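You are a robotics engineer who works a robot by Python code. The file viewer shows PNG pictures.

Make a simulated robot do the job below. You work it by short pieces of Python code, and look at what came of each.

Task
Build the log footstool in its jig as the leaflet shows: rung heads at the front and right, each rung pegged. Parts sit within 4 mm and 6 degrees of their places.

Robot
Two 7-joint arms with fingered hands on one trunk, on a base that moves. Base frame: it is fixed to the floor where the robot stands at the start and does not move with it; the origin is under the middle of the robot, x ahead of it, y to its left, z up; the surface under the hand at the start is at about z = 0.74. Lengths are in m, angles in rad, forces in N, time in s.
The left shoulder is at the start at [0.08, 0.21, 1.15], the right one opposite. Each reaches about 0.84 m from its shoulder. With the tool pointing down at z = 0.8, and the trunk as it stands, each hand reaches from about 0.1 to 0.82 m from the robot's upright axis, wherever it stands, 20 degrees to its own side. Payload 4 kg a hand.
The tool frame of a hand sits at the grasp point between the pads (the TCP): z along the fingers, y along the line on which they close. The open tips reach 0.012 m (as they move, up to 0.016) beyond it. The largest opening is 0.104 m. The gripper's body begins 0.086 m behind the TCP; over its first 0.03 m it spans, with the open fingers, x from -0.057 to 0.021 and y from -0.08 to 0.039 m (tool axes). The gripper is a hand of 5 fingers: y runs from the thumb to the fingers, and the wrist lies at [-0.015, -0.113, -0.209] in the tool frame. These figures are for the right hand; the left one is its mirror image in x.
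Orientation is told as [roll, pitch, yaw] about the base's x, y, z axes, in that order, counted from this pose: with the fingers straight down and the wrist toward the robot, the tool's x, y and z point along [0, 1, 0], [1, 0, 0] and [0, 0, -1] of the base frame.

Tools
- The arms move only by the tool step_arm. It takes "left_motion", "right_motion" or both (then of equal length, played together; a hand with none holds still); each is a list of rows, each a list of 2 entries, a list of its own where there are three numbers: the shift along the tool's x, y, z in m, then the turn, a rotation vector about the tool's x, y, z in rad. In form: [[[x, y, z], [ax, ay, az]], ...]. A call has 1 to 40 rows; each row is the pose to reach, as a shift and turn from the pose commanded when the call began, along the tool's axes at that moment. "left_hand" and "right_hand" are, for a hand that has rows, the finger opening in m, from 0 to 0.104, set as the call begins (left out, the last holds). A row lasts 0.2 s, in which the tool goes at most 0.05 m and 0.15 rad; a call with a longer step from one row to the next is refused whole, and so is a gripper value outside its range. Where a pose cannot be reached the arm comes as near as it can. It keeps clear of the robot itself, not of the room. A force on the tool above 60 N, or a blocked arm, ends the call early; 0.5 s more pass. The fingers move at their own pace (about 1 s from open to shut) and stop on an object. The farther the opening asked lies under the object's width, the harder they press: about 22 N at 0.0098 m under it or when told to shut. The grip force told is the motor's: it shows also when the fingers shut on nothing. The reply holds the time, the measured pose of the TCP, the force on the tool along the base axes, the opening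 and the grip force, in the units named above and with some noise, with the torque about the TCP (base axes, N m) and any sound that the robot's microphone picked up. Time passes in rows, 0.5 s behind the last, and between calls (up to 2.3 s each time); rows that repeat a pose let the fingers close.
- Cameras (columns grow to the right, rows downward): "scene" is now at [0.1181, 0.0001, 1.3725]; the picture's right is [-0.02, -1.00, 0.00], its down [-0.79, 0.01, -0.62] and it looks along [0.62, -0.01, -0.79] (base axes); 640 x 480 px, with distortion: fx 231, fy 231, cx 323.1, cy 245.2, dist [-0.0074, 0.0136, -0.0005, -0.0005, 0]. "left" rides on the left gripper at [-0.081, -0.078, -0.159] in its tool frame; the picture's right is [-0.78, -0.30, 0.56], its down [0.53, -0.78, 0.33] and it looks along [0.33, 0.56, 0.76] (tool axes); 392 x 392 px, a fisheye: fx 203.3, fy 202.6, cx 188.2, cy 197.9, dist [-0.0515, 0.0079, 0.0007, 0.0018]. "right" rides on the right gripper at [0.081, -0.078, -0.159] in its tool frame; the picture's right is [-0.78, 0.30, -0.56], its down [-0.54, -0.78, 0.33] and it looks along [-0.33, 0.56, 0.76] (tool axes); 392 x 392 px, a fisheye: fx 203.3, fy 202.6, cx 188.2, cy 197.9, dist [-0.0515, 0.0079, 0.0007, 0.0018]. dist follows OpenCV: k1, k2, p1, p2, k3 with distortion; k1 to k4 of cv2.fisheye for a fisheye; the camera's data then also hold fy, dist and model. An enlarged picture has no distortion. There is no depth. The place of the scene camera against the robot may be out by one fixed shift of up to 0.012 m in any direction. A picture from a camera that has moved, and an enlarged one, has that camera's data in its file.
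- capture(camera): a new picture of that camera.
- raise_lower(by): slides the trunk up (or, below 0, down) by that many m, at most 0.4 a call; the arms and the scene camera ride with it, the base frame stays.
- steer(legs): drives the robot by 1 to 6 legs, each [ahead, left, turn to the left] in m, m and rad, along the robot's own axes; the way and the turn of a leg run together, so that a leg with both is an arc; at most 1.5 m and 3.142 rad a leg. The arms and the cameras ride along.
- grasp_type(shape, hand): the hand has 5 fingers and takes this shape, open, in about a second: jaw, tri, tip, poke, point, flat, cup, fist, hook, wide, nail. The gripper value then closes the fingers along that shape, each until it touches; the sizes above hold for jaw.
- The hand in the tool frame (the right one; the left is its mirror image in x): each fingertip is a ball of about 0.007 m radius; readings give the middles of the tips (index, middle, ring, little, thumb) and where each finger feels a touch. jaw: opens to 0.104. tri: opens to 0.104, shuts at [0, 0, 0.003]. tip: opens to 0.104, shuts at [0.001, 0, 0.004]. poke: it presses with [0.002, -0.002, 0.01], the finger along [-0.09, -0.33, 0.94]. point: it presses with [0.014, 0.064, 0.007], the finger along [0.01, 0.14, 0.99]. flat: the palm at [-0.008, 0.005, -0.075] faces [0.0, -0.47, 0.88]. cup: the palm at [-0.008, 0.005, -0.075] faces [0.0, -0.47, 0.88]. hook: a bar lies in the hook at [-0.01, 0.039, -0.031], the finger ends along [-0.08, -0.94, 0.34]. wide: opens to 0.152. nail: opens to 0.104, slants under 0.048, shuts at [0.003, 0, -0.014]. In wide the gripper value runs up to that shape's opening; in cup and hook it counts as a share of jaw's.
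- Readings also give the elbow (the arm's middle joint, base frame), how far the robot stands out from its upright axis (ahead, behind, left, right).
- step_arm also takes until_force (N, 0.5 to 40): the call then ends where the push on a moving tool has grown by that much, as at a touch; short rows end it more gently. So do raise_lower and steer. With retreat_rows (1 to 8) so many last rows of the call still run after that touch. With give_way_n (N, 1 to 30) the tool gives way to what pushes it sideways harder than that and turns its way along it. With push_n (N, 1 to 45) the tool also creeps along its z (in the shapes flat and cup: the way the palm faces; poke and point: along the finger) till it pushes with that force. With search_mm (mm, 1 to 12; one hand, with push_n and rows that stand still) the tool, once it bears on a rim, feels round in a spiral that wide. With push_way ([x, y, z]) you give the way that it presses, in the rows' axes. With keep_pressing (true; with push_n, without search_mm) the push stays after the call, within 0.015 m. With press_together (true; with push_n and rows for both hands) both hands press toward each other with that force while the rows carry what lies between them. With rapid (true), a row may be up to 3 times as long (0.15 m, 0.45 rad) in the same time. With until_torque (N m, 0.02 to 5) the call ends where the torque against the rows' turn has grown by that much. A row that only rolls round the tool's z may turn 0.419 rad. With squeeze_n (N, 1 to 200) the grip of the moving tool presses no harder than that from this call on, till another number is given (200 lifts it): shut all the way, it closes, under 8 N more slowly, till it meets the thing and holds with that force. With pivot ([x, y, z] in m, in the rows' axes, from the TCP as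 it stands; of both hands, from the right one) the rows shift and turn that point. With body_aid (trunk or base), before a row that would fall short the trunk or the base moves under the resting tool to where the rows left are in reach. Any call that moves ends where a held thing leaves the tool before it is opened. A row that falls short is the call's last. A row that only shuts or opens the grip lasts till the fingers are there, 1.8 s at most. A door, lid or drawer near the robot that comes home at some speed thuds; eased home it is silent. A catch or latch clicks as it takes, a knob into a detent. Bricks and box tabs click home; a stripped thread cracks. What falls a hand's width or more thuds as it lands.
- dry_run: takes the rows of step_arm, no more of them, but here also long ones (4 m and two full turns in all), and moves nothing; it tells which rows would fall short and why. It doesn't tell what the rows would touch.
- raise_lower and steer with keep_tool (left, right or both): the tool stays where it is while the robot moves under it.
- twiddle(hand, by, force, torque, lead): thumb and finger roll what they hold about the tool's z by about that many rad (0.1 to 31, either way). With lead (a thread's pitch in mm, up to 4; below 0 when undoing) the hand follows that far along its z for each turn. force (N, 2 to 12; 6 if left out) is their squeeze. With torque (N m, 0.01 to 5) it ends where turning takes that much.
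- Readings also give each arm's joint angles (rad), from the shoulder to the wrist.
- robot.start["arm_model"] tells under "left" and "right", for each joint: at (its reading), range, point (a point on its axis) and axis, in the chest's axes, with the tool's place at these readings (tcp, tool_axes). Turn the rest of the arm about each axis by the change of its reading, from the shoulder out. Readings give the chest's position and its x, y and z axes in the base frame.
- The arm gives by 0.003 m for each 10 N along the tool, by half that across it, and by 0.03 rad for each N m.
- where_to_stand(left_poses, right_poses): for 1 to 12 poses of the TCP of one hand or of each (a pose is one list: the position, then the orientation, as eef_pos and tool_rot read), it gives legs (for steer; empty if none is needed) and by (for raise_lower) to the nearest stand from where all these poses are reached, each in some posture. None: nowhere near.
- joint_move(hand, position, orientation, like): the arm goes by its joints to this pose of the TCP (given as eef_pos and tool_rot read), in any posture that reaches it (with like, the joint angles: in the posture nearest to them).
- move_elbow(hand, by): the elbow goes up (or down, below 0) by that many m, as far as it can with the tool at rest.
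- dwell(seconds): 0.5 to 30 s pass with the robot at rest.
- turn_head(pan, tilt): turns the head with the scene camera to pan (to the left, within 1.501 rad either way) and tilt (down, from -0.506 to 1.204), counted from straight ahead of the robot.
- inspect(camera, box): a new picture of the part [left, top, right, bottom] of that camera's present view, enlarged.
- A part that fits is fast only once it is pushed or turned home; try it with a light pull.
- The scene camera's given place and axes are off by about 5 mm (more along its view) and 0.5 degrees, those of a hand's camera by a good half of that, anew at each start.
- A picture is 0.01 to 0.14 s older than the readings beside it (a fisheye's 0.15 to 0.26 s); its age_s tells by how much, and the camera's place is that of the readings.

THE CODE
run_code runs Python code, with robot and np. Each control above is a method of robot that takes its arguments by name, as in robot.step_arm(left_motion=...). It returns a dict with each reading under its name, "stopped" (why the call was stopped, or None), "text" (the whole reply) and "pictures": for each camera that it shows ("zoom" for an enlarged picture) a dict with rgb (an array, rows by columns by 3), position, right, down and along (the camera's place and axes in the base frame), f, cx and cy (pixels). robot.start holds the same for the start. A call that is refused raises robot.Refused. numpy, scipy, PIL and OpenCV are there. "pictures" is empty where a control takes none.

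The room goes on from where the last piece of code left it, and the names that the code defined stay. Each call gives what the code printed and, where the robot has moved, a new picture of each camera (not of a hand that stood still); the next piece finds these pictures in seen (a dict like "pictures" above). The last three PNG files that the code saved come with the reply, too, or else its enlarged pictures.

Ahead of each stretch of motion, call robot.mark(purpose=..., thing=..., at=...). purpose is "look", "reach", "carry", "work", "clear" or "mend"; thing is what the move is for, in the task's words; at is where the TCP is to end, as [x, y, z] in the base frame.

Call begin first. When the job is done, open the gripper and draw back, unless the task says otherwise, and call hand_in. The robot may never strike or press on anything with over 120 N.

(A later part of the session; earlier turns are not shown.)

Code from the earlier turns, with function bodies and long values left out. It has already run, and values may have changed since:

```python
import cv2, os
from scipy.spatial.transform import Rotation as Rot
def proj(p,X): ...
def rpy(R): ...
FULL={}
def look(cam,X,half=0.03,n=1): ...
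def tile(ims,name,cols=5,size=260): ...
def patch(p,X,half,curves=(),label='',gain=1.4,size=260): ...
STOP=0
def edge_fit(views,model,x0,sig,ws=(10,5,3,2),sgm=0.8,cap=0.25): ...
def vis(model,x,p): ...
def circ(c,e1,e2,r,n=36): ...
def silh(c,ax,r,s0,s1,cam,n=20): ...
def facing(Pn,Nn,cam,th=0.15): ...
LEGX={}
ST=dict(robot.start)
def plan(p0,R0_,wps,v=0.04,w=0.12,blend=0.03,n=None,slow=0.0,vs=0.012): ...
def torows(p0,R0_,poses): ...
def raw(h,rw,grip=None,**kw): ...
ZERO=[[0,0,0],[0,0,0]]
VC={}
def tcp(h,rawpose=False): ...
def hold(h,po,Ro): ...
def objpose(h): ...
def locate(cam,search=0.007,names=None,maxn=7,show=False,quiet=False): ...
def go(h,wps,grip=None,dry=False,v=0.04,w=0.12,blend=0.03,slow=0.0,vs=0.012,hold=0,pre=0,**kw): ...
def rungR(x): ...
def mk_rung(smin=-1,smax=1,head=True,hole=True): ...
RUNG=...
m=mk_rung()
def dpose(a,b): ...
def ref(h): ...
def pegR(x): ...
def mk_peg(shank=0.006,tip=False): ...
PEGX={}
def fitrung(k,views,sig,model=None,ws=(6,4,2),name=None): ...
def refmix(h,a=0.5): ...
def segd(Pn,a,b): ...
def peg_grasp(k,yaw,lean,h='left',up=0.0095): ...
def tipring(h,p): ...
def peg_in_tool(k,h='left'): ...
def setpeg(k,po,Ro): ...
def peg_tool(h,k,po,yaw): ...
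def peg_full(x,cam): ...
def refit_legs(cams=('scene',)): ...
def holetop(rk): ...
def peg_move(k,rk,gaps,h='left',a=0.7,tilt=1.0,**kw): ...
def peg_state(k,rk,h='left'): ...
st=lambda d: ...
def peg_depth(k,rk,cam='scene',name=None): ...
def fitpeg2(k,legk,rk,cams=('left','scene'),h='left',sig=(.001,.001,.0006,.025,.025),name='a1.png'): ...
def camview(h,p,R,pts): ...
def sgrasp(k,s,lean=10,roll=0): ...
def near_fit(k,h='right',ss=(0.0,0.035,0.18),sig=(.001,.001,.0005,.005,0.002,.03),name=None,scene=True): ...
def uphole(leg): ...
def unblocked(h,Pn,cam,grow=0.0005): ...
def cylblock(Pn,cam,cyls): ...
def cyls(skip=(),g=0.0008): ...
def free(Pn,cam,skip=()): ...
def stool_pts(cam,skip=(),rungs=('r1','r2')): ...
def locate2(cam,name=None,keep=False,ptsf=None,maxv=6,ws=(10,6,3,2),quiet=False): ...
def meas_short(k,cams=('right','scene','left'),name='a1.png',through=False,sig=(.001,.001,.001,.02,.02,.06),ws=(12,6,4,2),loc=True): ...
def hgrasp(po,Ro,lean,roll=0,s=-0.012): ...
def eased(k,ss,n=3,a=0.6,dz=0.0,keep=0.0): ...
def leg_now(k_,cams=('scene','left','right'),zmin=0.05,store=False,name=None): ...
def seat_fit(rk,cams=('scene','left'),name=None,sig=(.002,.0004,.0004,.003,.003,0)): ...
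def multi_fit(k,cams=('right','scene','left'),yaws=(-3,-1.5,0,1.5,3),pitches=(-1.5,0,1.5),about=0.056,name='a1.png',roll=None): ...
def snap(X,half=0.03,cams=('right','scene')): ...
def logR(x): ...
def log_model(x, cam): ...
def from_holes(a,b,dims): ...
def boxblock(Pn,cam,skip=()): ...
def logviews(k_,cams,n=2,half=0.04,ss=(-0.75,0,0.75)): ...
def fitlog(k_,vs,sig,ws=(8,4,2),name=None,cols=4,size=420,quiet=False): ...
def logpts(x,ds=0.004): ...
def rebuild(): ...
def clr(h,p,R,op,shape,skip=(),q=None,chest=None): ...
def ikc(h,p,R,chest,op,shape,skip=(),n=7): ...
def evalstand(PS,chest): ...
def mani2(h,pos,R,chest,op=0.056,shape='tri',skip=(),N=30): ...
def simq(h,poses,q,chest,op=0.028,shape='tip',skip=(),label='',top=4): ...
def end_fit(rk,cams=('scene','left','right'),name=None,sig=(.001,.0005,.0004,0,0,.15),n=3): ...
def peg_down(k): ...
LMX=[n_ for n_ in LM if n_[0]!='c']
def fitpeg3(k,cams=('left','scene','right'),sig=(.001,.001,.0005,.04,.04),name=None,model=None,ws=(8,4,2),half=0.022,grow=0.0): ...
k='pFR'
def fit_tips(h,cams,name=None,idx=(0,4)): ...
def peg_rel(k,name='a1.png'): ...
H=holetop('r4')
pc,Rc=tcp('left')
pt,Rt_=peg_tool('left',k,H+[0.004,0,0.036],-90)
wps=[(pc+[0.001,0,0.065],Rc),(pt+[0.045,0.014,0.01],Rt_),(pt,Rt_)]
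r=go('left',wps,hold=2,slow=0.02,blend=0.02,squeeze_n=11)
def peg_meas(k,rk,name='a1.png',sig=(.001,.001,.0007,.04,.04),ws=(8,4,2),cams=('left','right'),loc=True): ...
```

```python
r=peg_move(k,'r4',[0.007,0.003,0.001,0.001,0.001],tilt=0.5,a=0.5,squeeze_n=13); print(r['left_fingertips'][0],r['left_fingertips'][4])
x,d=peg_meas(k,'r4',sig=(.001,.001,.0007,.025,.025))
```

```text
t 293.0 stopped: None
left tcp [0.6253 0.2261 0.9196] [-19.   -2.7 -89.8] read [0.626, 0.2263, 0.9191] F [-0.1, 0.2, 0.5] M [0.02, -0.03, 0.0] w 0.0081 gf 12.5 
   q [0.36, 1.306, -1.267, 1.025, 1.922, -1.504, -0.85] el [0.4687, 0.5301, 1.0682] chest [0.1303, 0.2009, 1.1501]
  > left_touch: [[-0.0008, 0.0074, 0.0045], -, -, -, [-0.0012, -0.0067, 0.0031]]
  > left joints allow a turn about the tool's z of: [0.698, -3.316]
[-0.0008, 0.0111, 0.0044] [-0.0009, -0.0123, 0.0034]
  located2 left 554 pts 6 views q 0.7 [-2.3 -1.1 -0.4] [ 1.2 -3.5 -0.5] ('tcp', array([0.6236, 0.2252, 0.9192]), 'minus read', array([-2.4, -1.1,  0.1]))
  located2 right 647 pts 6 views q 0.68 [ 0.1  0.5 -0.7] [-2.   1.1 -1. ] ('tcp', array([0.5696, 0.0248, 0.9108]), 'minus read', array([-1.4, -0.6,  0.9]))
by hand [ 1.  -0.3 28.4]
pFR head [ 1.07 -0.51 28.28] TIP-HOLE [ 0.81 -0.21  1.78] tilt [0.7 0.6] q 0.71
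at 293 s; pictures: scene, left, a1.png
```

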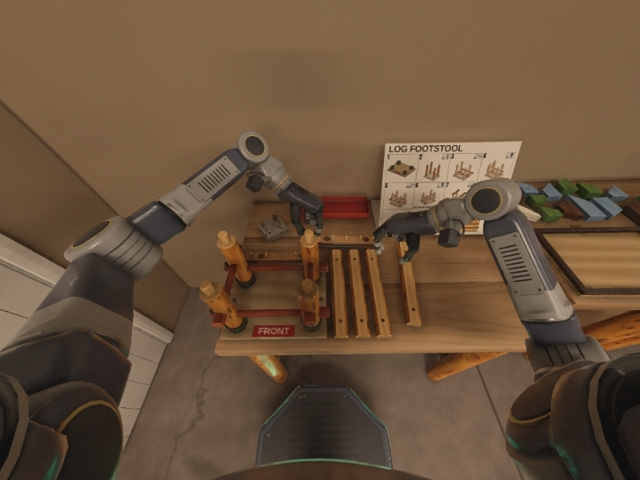

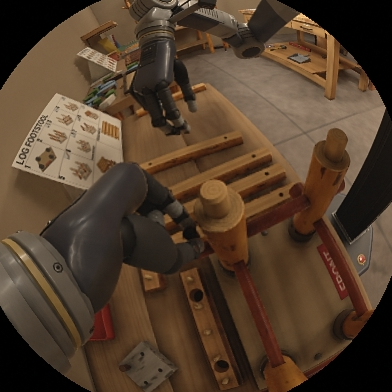

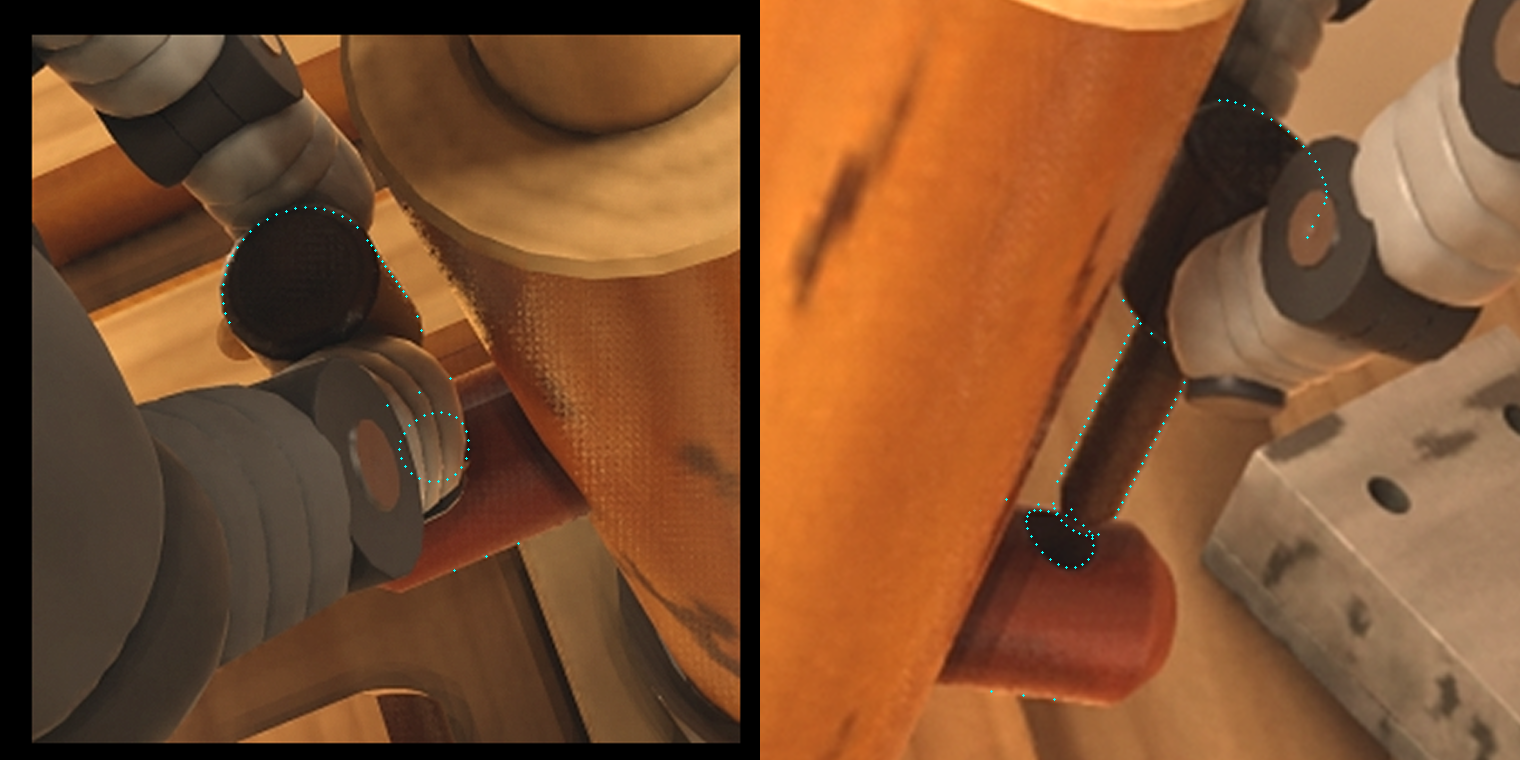

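```python
PEGX[k][3]=0.02
robot.mark(purpose='work',thing='third peg into the right short rung',at=[0.623,0.2255,0.89])
r=peg_move(k,'r4',[0.0005,-0.002,-0.005,-0.009,-0.014,-0.019,-0.024,-0.027,-0.029,-0.031,-0.032,-0.032],tilt=0.5,a=0.4,until_force=8,squeeze_n=15); print(r['left_fingertips'][0],r['left_fingertips'][4])
x,d=peg_meas(k,'r4',sig=(.001,.001,.002,.02,.02))
```

```text
t 294.8 stopped: stopped in row 6 (left hand): the force on the tool changed by as much as was asked; the commanded pose now lies on the row's line, as far along as the tool got
left tcp [0.6244 0.226  0.9089] [-18.7  -3.4 -89.7] read [0.6234, 0.2261, 0.9097] F [-0.2, -0.3, 0.9] M [0.03, 0.0, -0.03] w 0.0093 gf 15.1 
   q [0.368, 1.278, -1.262, 1.035, 1.906, -1.491, -0.864] el [0.464, 0.5355, 1.0583] chest [0.1302, 0.2008, 1.1501]
  > left_touch: [[-0.003, 0.007, 0.0041], -, -, -, [-0.0001, -0.0061, 0.0021]]
  > left joints allow a turn about the tool's z of: [0.698, -3.316]
  > stopped in row 6 (left hand): the force on the tool changed by as much as was asked; the commanded pose now lies on the row's line, as far along as the tool got
[-0.0033, 0.0112, 0.0036] [0.0004, -0.0117, 0.0036]
  located2 left 530 pts 6 views q 0.68 [-2.8 -1.6  1.2] [ 1.3 -3.3 -0.1] ('tcp', array([0.6221, 0.2247, 0.91  ]), 'minus read', array([-1.3, -1.4,  0.3]))
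  located2 right 648 pts 6 views q 0.68 [ 0.1  0.6 -1.4] [-1.8  0.6 -1.6] ('tcp', array([0.5697, 0.025 , 0.9102]), 'minus read', array([-1.3, -0.5,  0.3]))
by hand [-0.3 -1.2 19. ]
pFR head [-1.02 -1.85 20.08] TIP-HOLE [-1.46 -4.29 -6.3 ] tilt [-5.3  0.9] q 0.77
at 295 s; pictures: scene, left, a1.png
```

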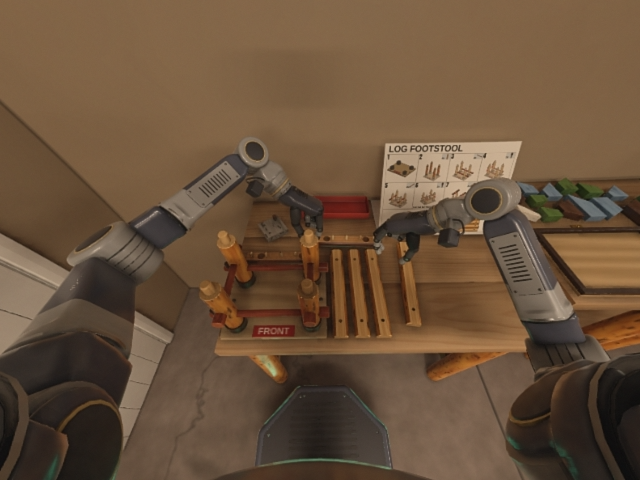

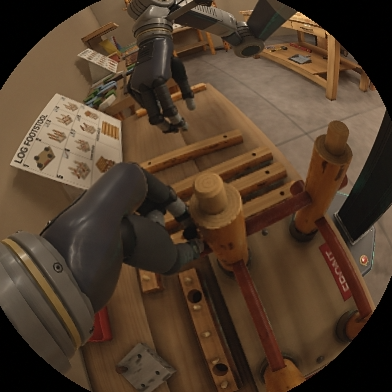

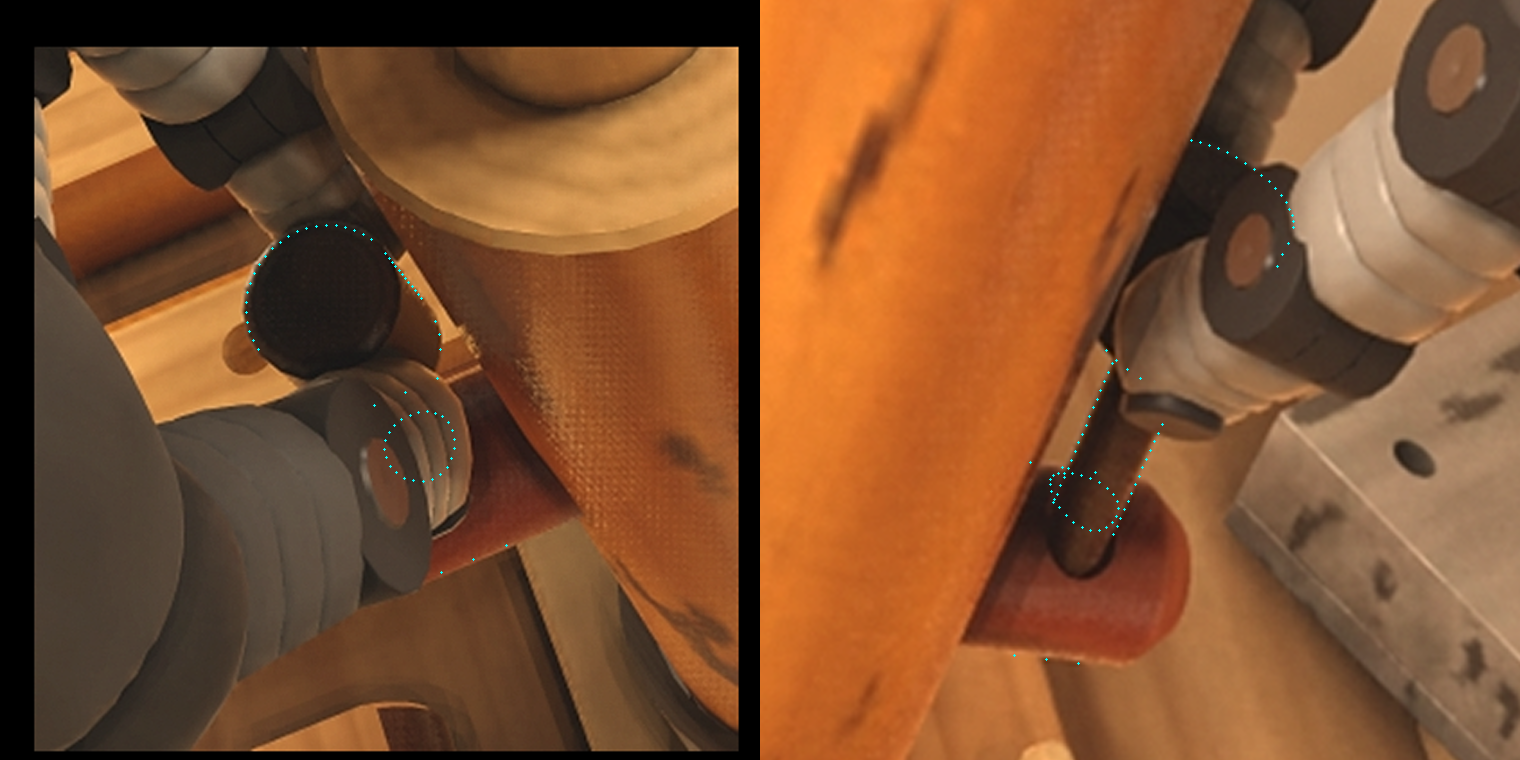

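```python
rk='r4'; H=holetop(rk); p=look('right',H,0.02,n=5); pS=look('scene',H,0.02,n=3)
def hole_curve(rk,roll):
    y=RUNG[rk].copy(); y[5]=np.radians(roll); b=y[:3]; ex,ey,ez=rungR(y).T; a=np.linspace(0,2*np.pi,40); rh=y[11]
    return b+np.outer(y[10]+rh*np.cos(a),ex)+np.outer(rh*np.sin(a),ey)+np.outer(np.sqrt(0.009**2-(rh*np.sin(a))**2),ez)
def big(p,X,half,curves=(),size=600,gain=2.0,cols=((0,255,255),(255,0,255),(0,255,0),(255,255,0))):
    im=patch(p,X,half,gain=gain,size=size); uv0=proj(p,X)[0]; s_=size/(2*half*p['f']/((np.array(X)-p['position'])@p['along']))
    for i,c in enumerate(curves):
        for u_,v_ in (proj(p,c)-uv0)*s_+size/2:
            if abs(u_)<5000 and abs(v_)<5000: cv2.circle(im,(int(round(u_)),int(round(v_))),1,cols[i%len(cols)],-1)
    return im
tile([big(p,H,0.016),big(p,H,0.016,[hole_curve(rk,25),hole_curve(rk,35)]),big(p,H,0.016,[vis(peg_full,PEGX[k],p)])],'a1.png',3,600)
```

```text
at 295 s; pictures: a1.png
```

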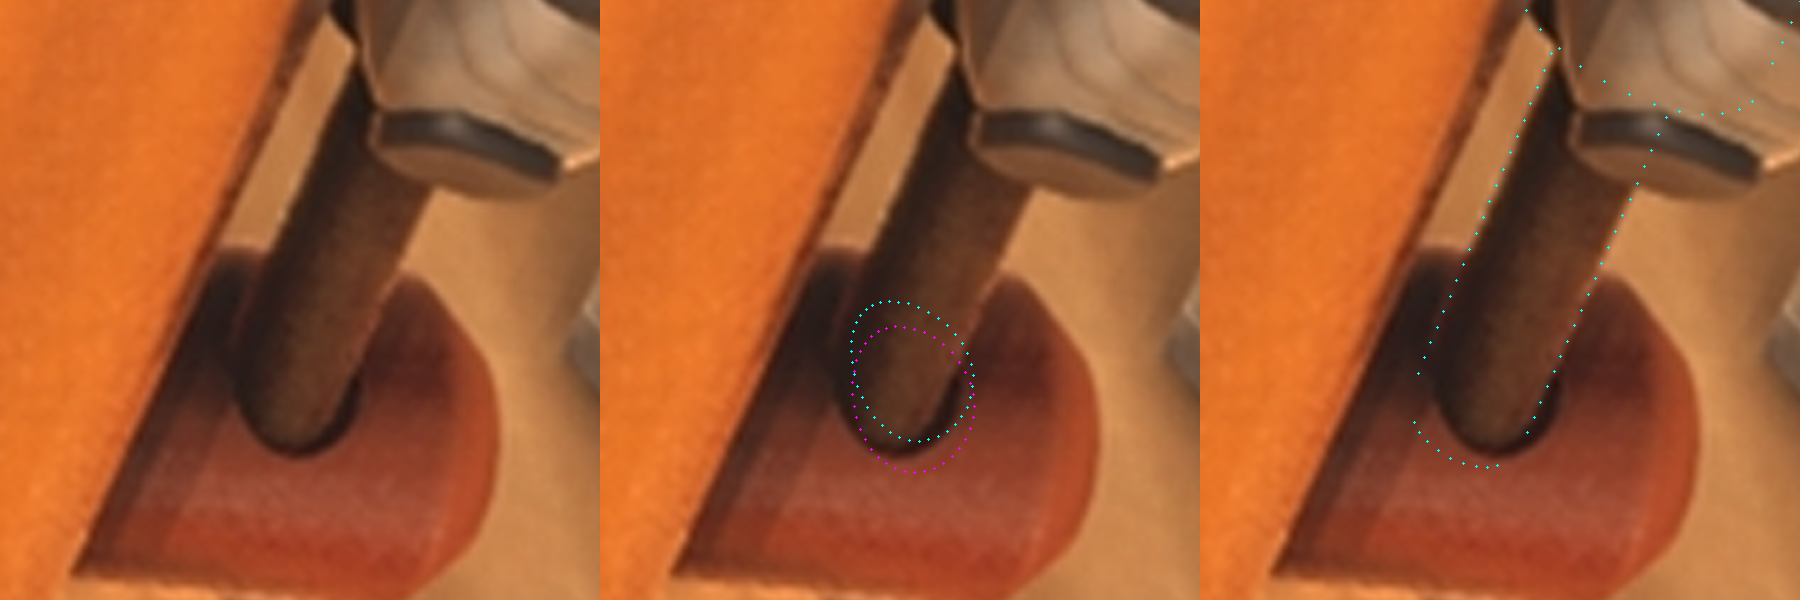

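```python
def peg_to(k,tgts,tilt=1.0,a=0.5,h='left',**kw):
    x=PEGX[k]; ez=pegR(x)[:,2]; tip=x[:3]-ez*x[8]; rv=np.cross(ez,[0,0,1])*tilt; p,R=tcp(h); p0,Rn=refmix(h,a); ps=[]
    for i,t in enumerate(tgts):
        Q=Rot.from_rotvec(rv*min((i+1)/3,1)).as_matrix(); ps.append((t+Q@(p-tip),Q@R))
    hold(h,x[:3],pegR(x)); r=raw(h,torows(p0,Rn,ps),**kw); print(r[h+'_fingertips'][0],r[h+'_fingertips'][4]); return r
print(dpose(tcp('left'),ref('left')))
robot.mark(purpose='mend',thing='right short rung rolled by the peg',at=[0.622,0.2275,0.911])
T_=[H+np.array(v)/1000 for v in ([-1.2,-3.2,-5.8],[-1.0,-1.8,-5.2],[-0.8,-0.5,-4.9],[-0.7,0.3,-4.9],[-0.7,0.3,-4.9],[-0.7,0.3,-4.9])]
r=peg_to(k,T_,tilt=0.7,squeeze_n=10,until_force=5)
x,d=peg_meas(k,'r4',sig=(.001,.001,.001,.03,.03))
p=look('right',H,0.02,n=5); tile([big(p,H,0.016),big(p,H,0.016,[hole_curve(rk,0),hole_curve(rk,15)])],'a2.png',2,600)
```

```text
(array([-1.3, -0.7,  2.1]), array([-3.5,  1.6,  0. ]))
t 296.1 stopped: None
left tcp [0.625  0.2268 0.9112] [-18.1   0.2 -89.7] read [0.6255, 0.2276, 0.91] F [0.1, -0.3, 0.3] M [-0.05, -0.02, -0.01] w 0.0082 gf 9.7 
   q [0.351, 1.309, -1.279, 1.04, 1.876, -1.503, -0.824] el [0.47, 0.5296, 1.0685] chest [0.1302, 0.2007, 1.1501]
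  > left_touch: [[-0.001, 0.0077, 0.0046], -, -, -, [-0.0013, -0.0074, 0.0029]]
  > left joints allow a turn about the tool's z of: [0.698, -3.142]
[-0.0006, 0.0117, 0.0046] [-0.0032, -0.0119, 0.0036]
  located2 left 566 pts 6 views q 0.67 [-3.  -0.8  0.6] [ 4.1 -4.5 -2. ] ('tcp', array([0.6226, 0.2266, 0.9116]), 'minus read', array([-2.9, -1. ,  1.6]))
  located2 right 647 pts 6 views q 0.61 [ 0.6 -0.6 -0.3] [-1.2  3.4 -0.9] ('tcp', array([0.5696, 0.0238, 0.911 ]), 'minus read', array([-1.3, -1.5,  1.1]))
by hand [-0.5  0.8 21.7]
pFR head [-1.11  1.72 21.69] TIP-HOLE [-1.26  3.3  -4.76] tilt [3.4 0.3] q 0.71
at 296 s; pictures: scene, left, a1.png, a2.png
```

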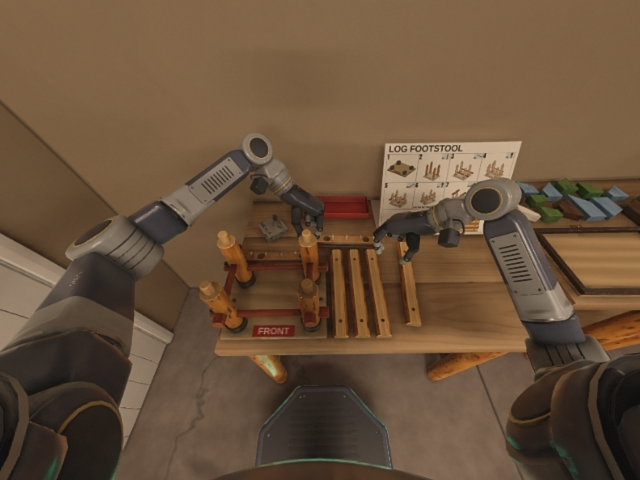

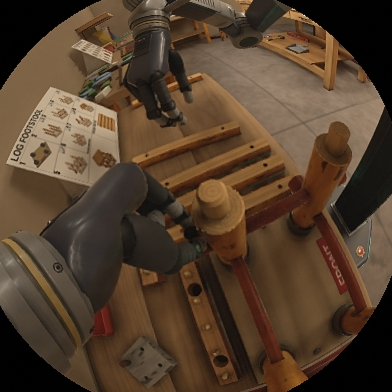

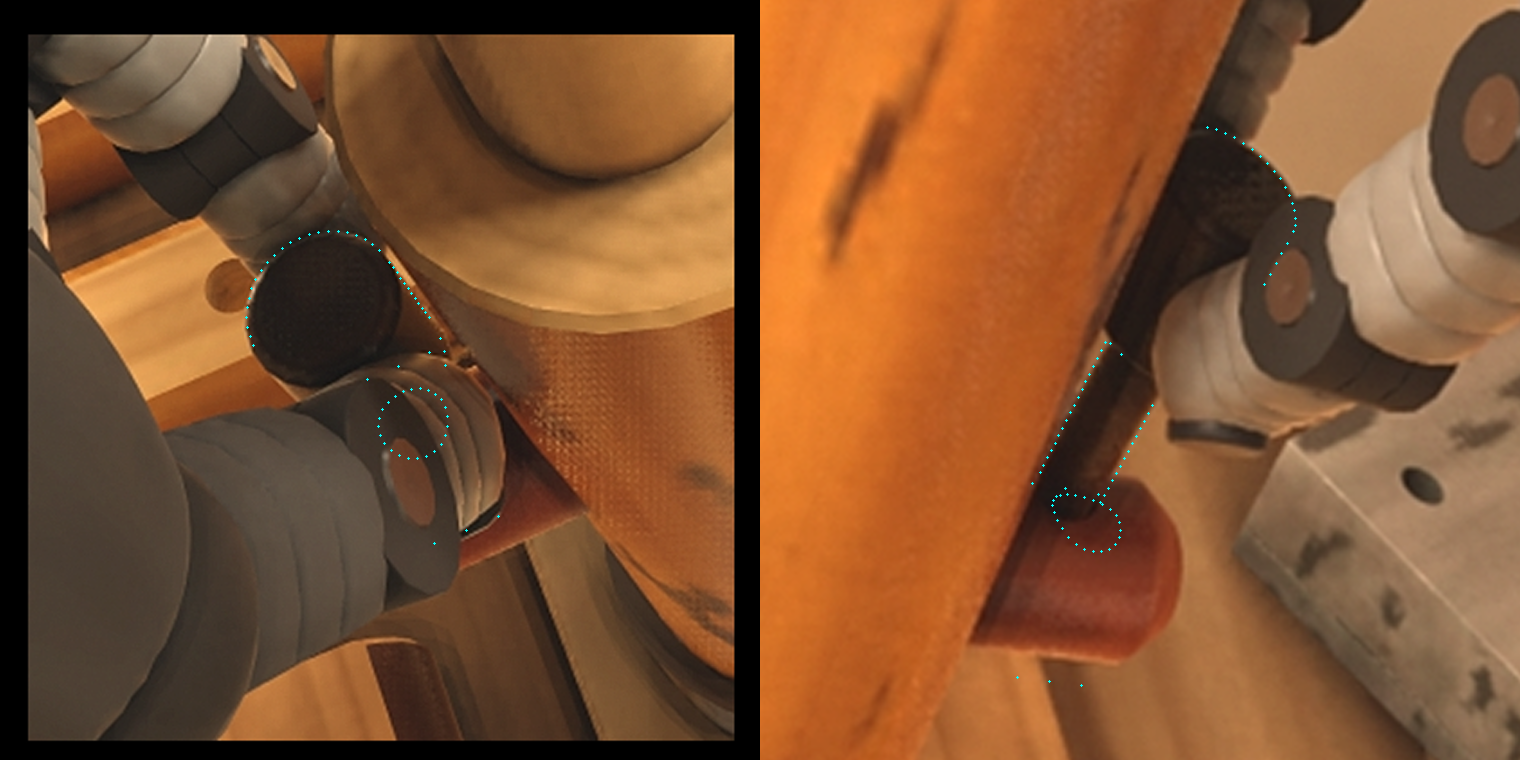

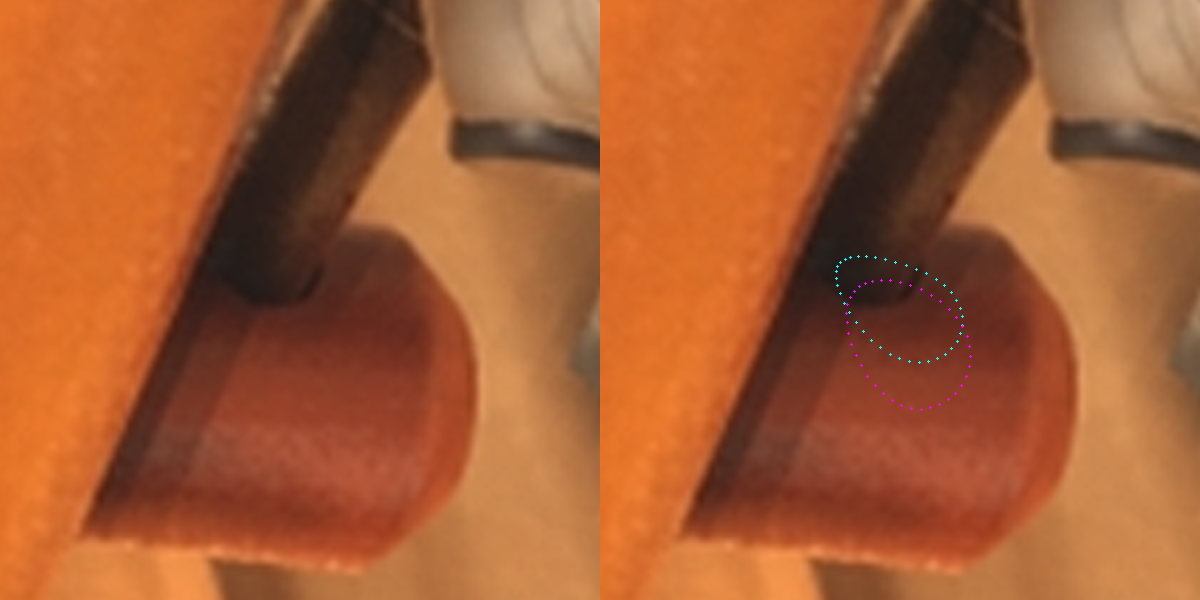

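```python
VR=VC[('right',STOP-2)].copy(); print(VR,VC[('right',STOP-1)],VC[('right',STOP)])
VC[('right',STOP)]=VR; FULL.pop('right',None); locate('left',names=LMX); locate('scene',quiet=True)
L3=leg_now('leg3',name='a2.png'); L4=leg_now('leg4')
sv=LEGX['leg3'].copy(); LEGX['leg3']=L3; R4=RUNG['r4'].copy()
x=RUNG['r4']; x[5]=-0.2; ex=rungR(x)[:,0]; vs=[look('right',x[:3]+ex*0.185,0.022,n=3),look('right',x[:3]+ex*0.09,0.04,n=3),look('scene',x[:3]+ex*0.09,0.04,n=3),look('left',x[:3]+ex*0.09,0.04,n=2),look('left',x[:3],0.03,n=2),look('scene',x[:3],0.03,n=3)]; cache={}
def mm(y,cam):
    Pn,T,Wm=m(y,cam); ex,ey,ez=rungR(y).T; a=silh(y[:3],ex,y[7],y[6]-0.017,y[6]-0.004,cam,12); b=circ(y[:3]+ex*y[6],ey,ez,0.006,24)
    Pn=np.vstack([Pn,a[0],b[0]]);T=np.vstack([T,a[1],b[1]]);Wm=np.r_[Wm,a[2],(1-facing(b[0],b[2],cam,0.2))*0]; key=tuple(cam.round(4))
    if key not in cache: cache[key]=free(Pn,cam,('r4',))
    return Pn,T,Wm*cache[key]
y=fitrung('r4',[v for v in vs if v is not None],[.001,.001,.001,.01,.01,.2],model=mm,ws=(10,6,4,2),name='a1.png'); print(holetop('r4'))
```

```text
[-0.0004 -0.0001  0.0008 -0.0024 -0.0004  0.0001] [-0.0007  0.      0.0013 -0.0024  0.0003  0.0006] [ 0.0006  0.0006  0.0004 -0.0024 -0.0026  0.0011]
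  located left ['b1R', 'b1L', 's1f', 's2f', 's3b', 's3f', 's4f'] [-2.2  0.   0.8] [ 1.3 -2.2 -1.6] err [0.08 0.03 0.03 0.03 0.01 0.07 0.07]
    tcp [0.6231 0.227  0.912 ] minus given [-1.9  0.2  0.8] minus read [-2.4 -0.6  2. ] rot-read [-1.6 -1.7 -0.3]
leg3 base-cup [0.4 0.3] z 0.7583 tilt [-1.34 -0.16] top-cup [-0.2  5.3] 0.84
leg4 base-cup [-0.2  0.3] z 0.7579 tilt [0.02 0.05] top-cup [0.  0.3] 0.85
r4 shoulder [0.435  0.2248 0.8701] yaw,pitch,roll [ 1.47 -0.2   0.89] hole [0.62   0.2296 0.8708] q 0.64
[0.6199 0.2294 0.8798]
at 296 s; pictures: a2.png, a1.png
```

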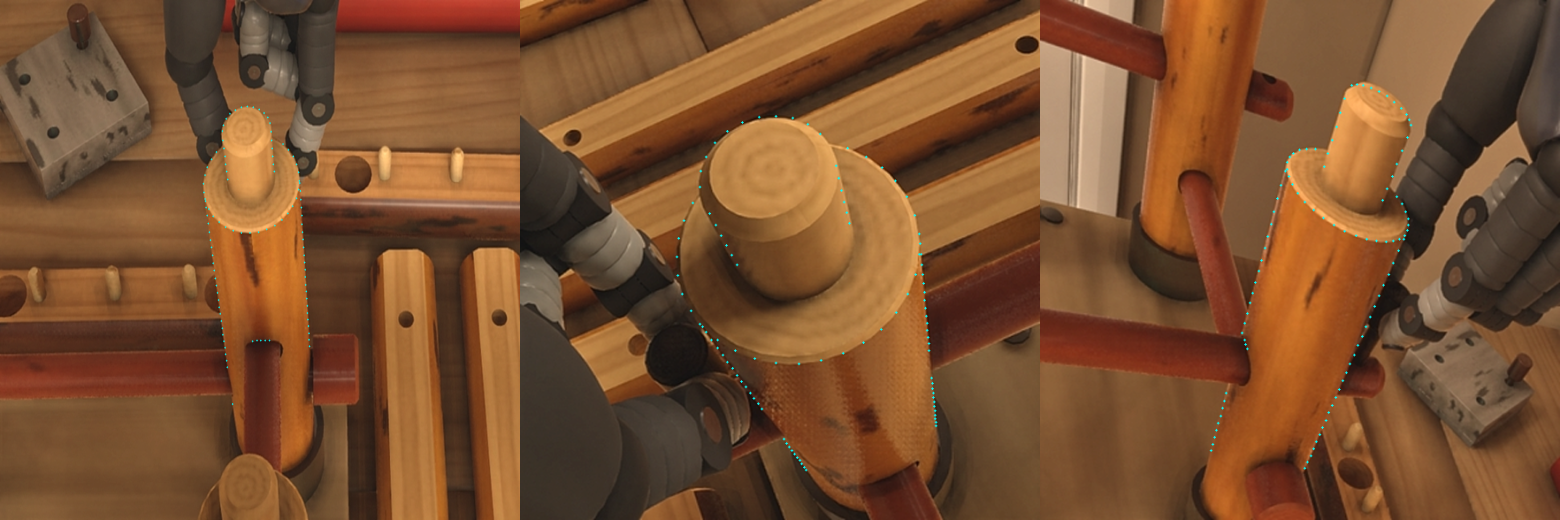

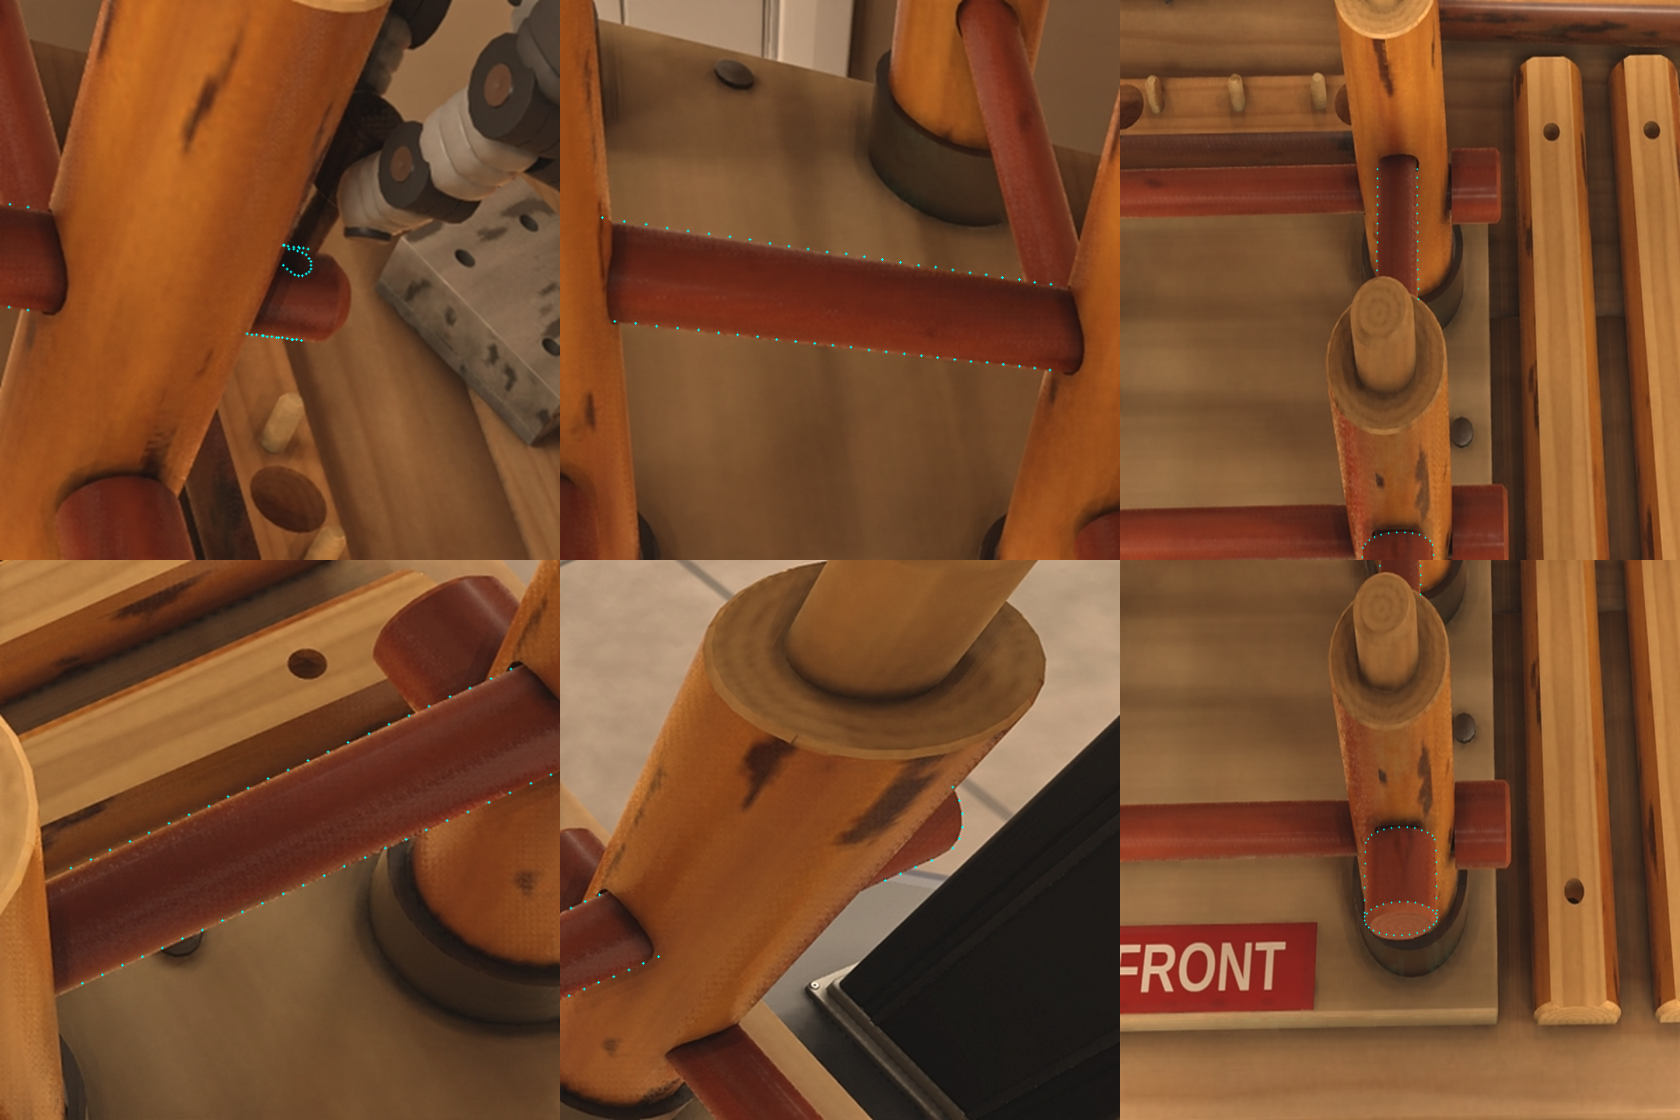

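```python
RUNG['r4'][5]=0.0; H0=np.array([0.6224,0.2262,0.8789])
x,d=peg_meas(k,'r4',sig=(.001,.001,.001,.03,.03),loc=False,name=None); tip=PEGX[k][:3]-pegR(PEGX[k])[:,2]*PEGX[k][8]; print(tip-H0,dpose(tcp('left'),ref('left')))
robot.mark(purpose='work',thing='third peg into the right short rung',at=[0.623,0.2255,0.89])
zs=np.array([-6.5,-9,-12,-15.5,-19,-23,-26,-28.5,-30.5,-31.5,-31.5])/1000; fs=[0,0,0.1,0.3,0.5,0.75,0.9,1,1,1,1]
T_=[np.r_[tip[:2]*(1-f)+(H0[:2]+[0.0003,0.0002])*f,H0[2]+z] for z,f in zip(zs,fs)]
r=peg_to(k,T_,tilt=0.4,a=0.7,until_force=6,squeeze_n=11)
VC[('right',STOP)]=VR; FULL.pop('right',None); locate('left',names=LMX); locate('scene',quiet=True)
L3=leg_now('leg3'); po,Ro=objpose('left'); print('by hand',((po-H0)*1000).round(1))
p=look('right',H0,0.022,n=5); p2=look('left',H0+[0,0,0.01],0.025,n=3); tile([big(p,H0+[0,0,0.004],0.026),big(p2,H0+[0,0,0.01],0.028)],'a1.png',2,700)
```

```text
pFR head [ 0.75 -1.66 20.93] TIP-HOLE [-1.61 -1.47 -5.47] tilt [0.4 5.1] q 0.67
[-0.0041  0.0019 -0.0046] (array([ 1.1, -1. , -0.2]), array([0.3, 3.8, 1. ]))
t 298.7 stopped: stopped in row 10 (left hand): the force on the tool changed by as much as was asked; the commanded pose now lies on the row's line, as far along as the tool got
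left tcp [0.6261 0.2241 0.8882] [-16.    0.2 -89.8] read [0.6274, 0.2265, 0.8889] F [-0.4, 0.2, 1.4] M [0.02, 0.01, 0.0] w 0.0101 gf 10.6 
   q [0.353, 1.265, -1.288, 1.047, 1.829, -1.456, -0.857] el [0.4661, 0.5273, 1.0562] chest [0.1299, 0.2008, 1.1501]
  > left_touch: [[-0.0029, 0.006, 0.0036], -, -, -, [-0.0016, -0.0073, 0.0029]]
  > left joints allow a turn about the tool's z of: [0.873, -3.316]
  > stopped in row 10 (left hand): the force on the tool changed by as much as was asked; the commanded pose now lies on the row's line, as far along as the tool got
[-0.0018, 0.0104, 0.0039] [-0.0021, -0.0136, 0.0023]
  located left ['b1R', 'b1L', 's1f', 's2f', 's3b', 's3f', 's4f'] [-0.3 -0.1  1.3] [ 1.9 -0.9 -0.7] err [0.01 0.04 0.03 0.08 0.1  0.08 0.09]
    tcp [0.6257 0.2244 0.8894] minus given [-0.2  0.2  1.2] minus read [-1.7 -2.1  0.5] rot-read [-0.3 -0.8  0.7]
leg3 base-cup [0.1 0.4] z 0.7578 tilt [-0.01  0.03] top-cup [0.2 0.5] 0.83
by hand [ 1.4 -0.9 -0.9]
at 299 s; pictures: scene, left, a1.png
```

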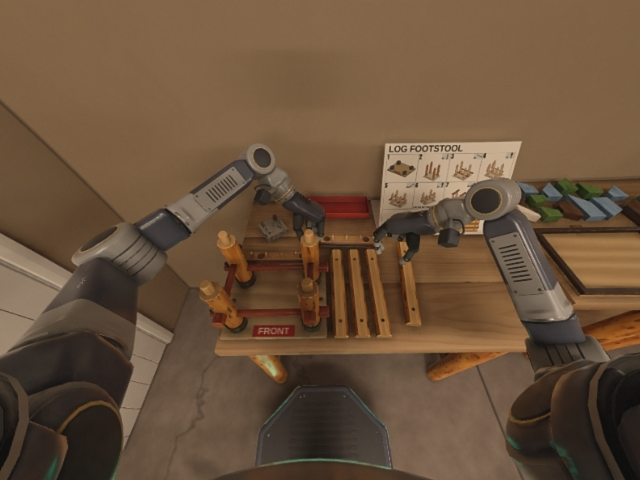

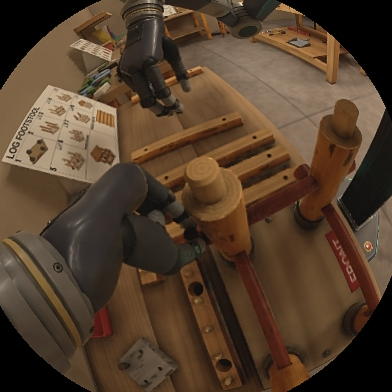

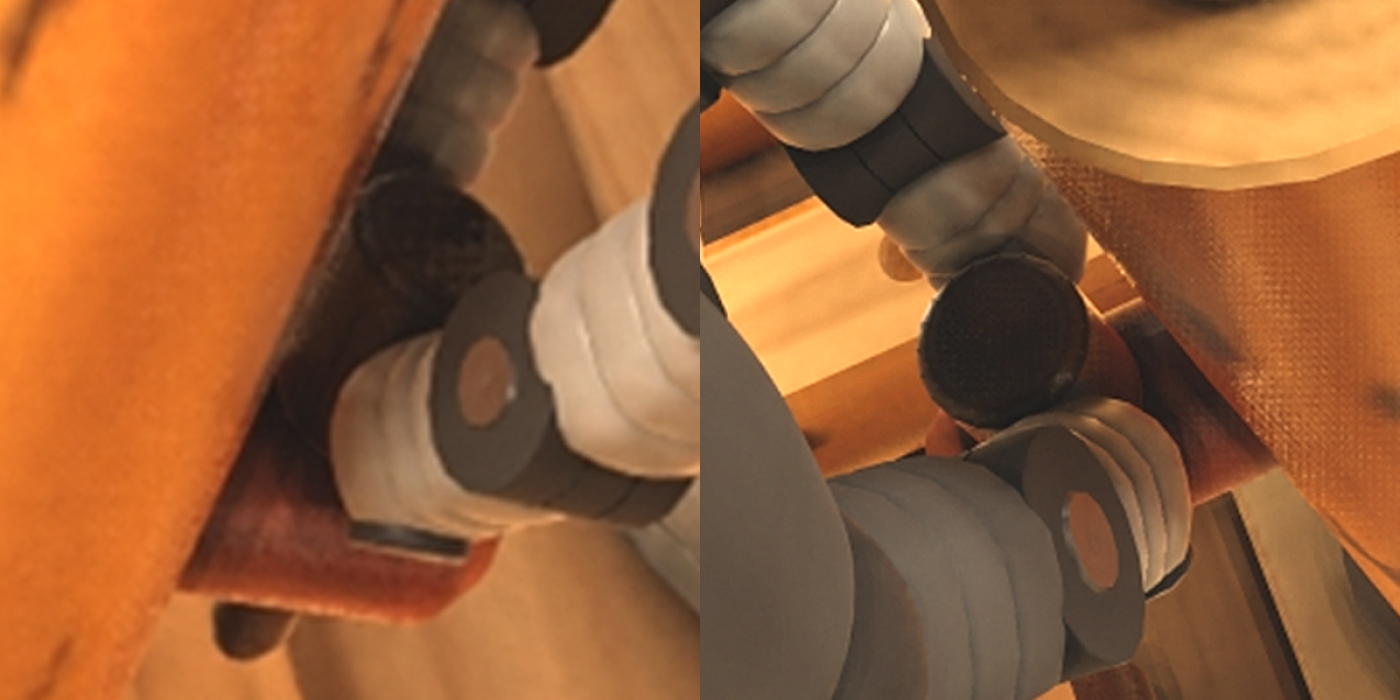

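```python
LEGX['leg3']=sv; RUNG['r4']=R4; RUNG['r4'][:6]=[0.4374,0.2255,0.8693,R4[3]*0+0.003,-0.003,0]; PEGX['pFR'][:5]=np.r_[holetop('r4'),0,0]; rebuild()
k='pBR'; pg,Rg=peg_grasp(k,-15,20); pc,Rc=tcp('left')
wps=[(pc+[0.008,0,0.012],Rc),(pc+[0.04,0,0.035],Rc),(pg-Rg[:,2]*0.075,Rg),(pg-Rg[:,2]*0.018,Rg)]
simq('left',plan(*ref('left'),wps)[1:],ST['left_joint angles'],ST['chest position'],0.028,skip=('table',)); go('left',wps,dry=True)
robot.mark(purpose='reach',thing='fourth peg',at=list(map(float,pg)))
r=go('left',wps,grip=0.028,pre=2,hold=3,slow=0.02)
VC[('right',STOP)]=VR; FULL.pop('right',None); locate('left',names=LMX); locate('scene',quiet=True)
fitpeg3(k,sig=(.001,.001,.0003,.03,.03),name='a1.png',grow=-0.001); d=peg_in_tool(k)
ims=end_fit('r4',('right','scene'),sig=(.001,.0005,.0004,0,0,0)); fitpeg3('pFR',('right','scene'),sig=(.001,.001,.001,.06,.06),model=mk_peg(shank=0.0011),name='a2.png')
```

```text
15 rows err 0.0002 margin 0.47 q [ 0.39  1.21 -1.28  0.51  1.67 -0.83 -0.29] el [0.46 0.53 1.04] [(10, 'pBR', 'thumbtip', 14), (26, 'block', 'tip0', 14), (26, 'pFR', 'thumbtip', 0), (34, 'leg1', 'forearm', 14)]
16 rows; every row is in reach
t 304.1 stopped: None
left tcp [0.8395 0.3766 0.7991] [-19.9   0.1 -15.1] read [0.841, 0.3767, 0.8004] F [0.0, -0.4, -0.2] M [0.01, -0.03, -0.04] w 0.0291 gf 0.0 
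   q [0.379, 1.204, -1.244, 0.497, 1.637, -0.838, -0.298] el [0.456, 0.535, 1.0363] chest [0.1305, 0.2011, 1.1495]
  > left joints allow a turn about the tool's z of: [0.175, -1.222]
  located left ['b1L', 'b1R', 'b2L'] [ 0.3 -1.6  1.8] [-3.4  0.9 -0.2] err [0.02 0.05 0.02]
    tcp [0.8396 0.3744 0.8008] minus given [ 0.1 -2.3  1.7] minus read [-1.4 -2.3  0.4] rot-read [-2.7 -1.2 -0.5]
pBR [0.8354 0.3655 0.7718] tilt [ 2.  -4.2] q 0.7
pinch point off (tool) mm [-2.8 -1.6 18.6]
r4 shoulder [0.4374 0.2257 0.8695] hole top [0.6224 0.2262 0.879 ] roll 0.0 q 0.74
pFR [0.6234 0.226  0.8782] tilt [ 0.7 -2.5] q 0.74
at 304 s; pictures: scene, left, a1.png, a2.png
```

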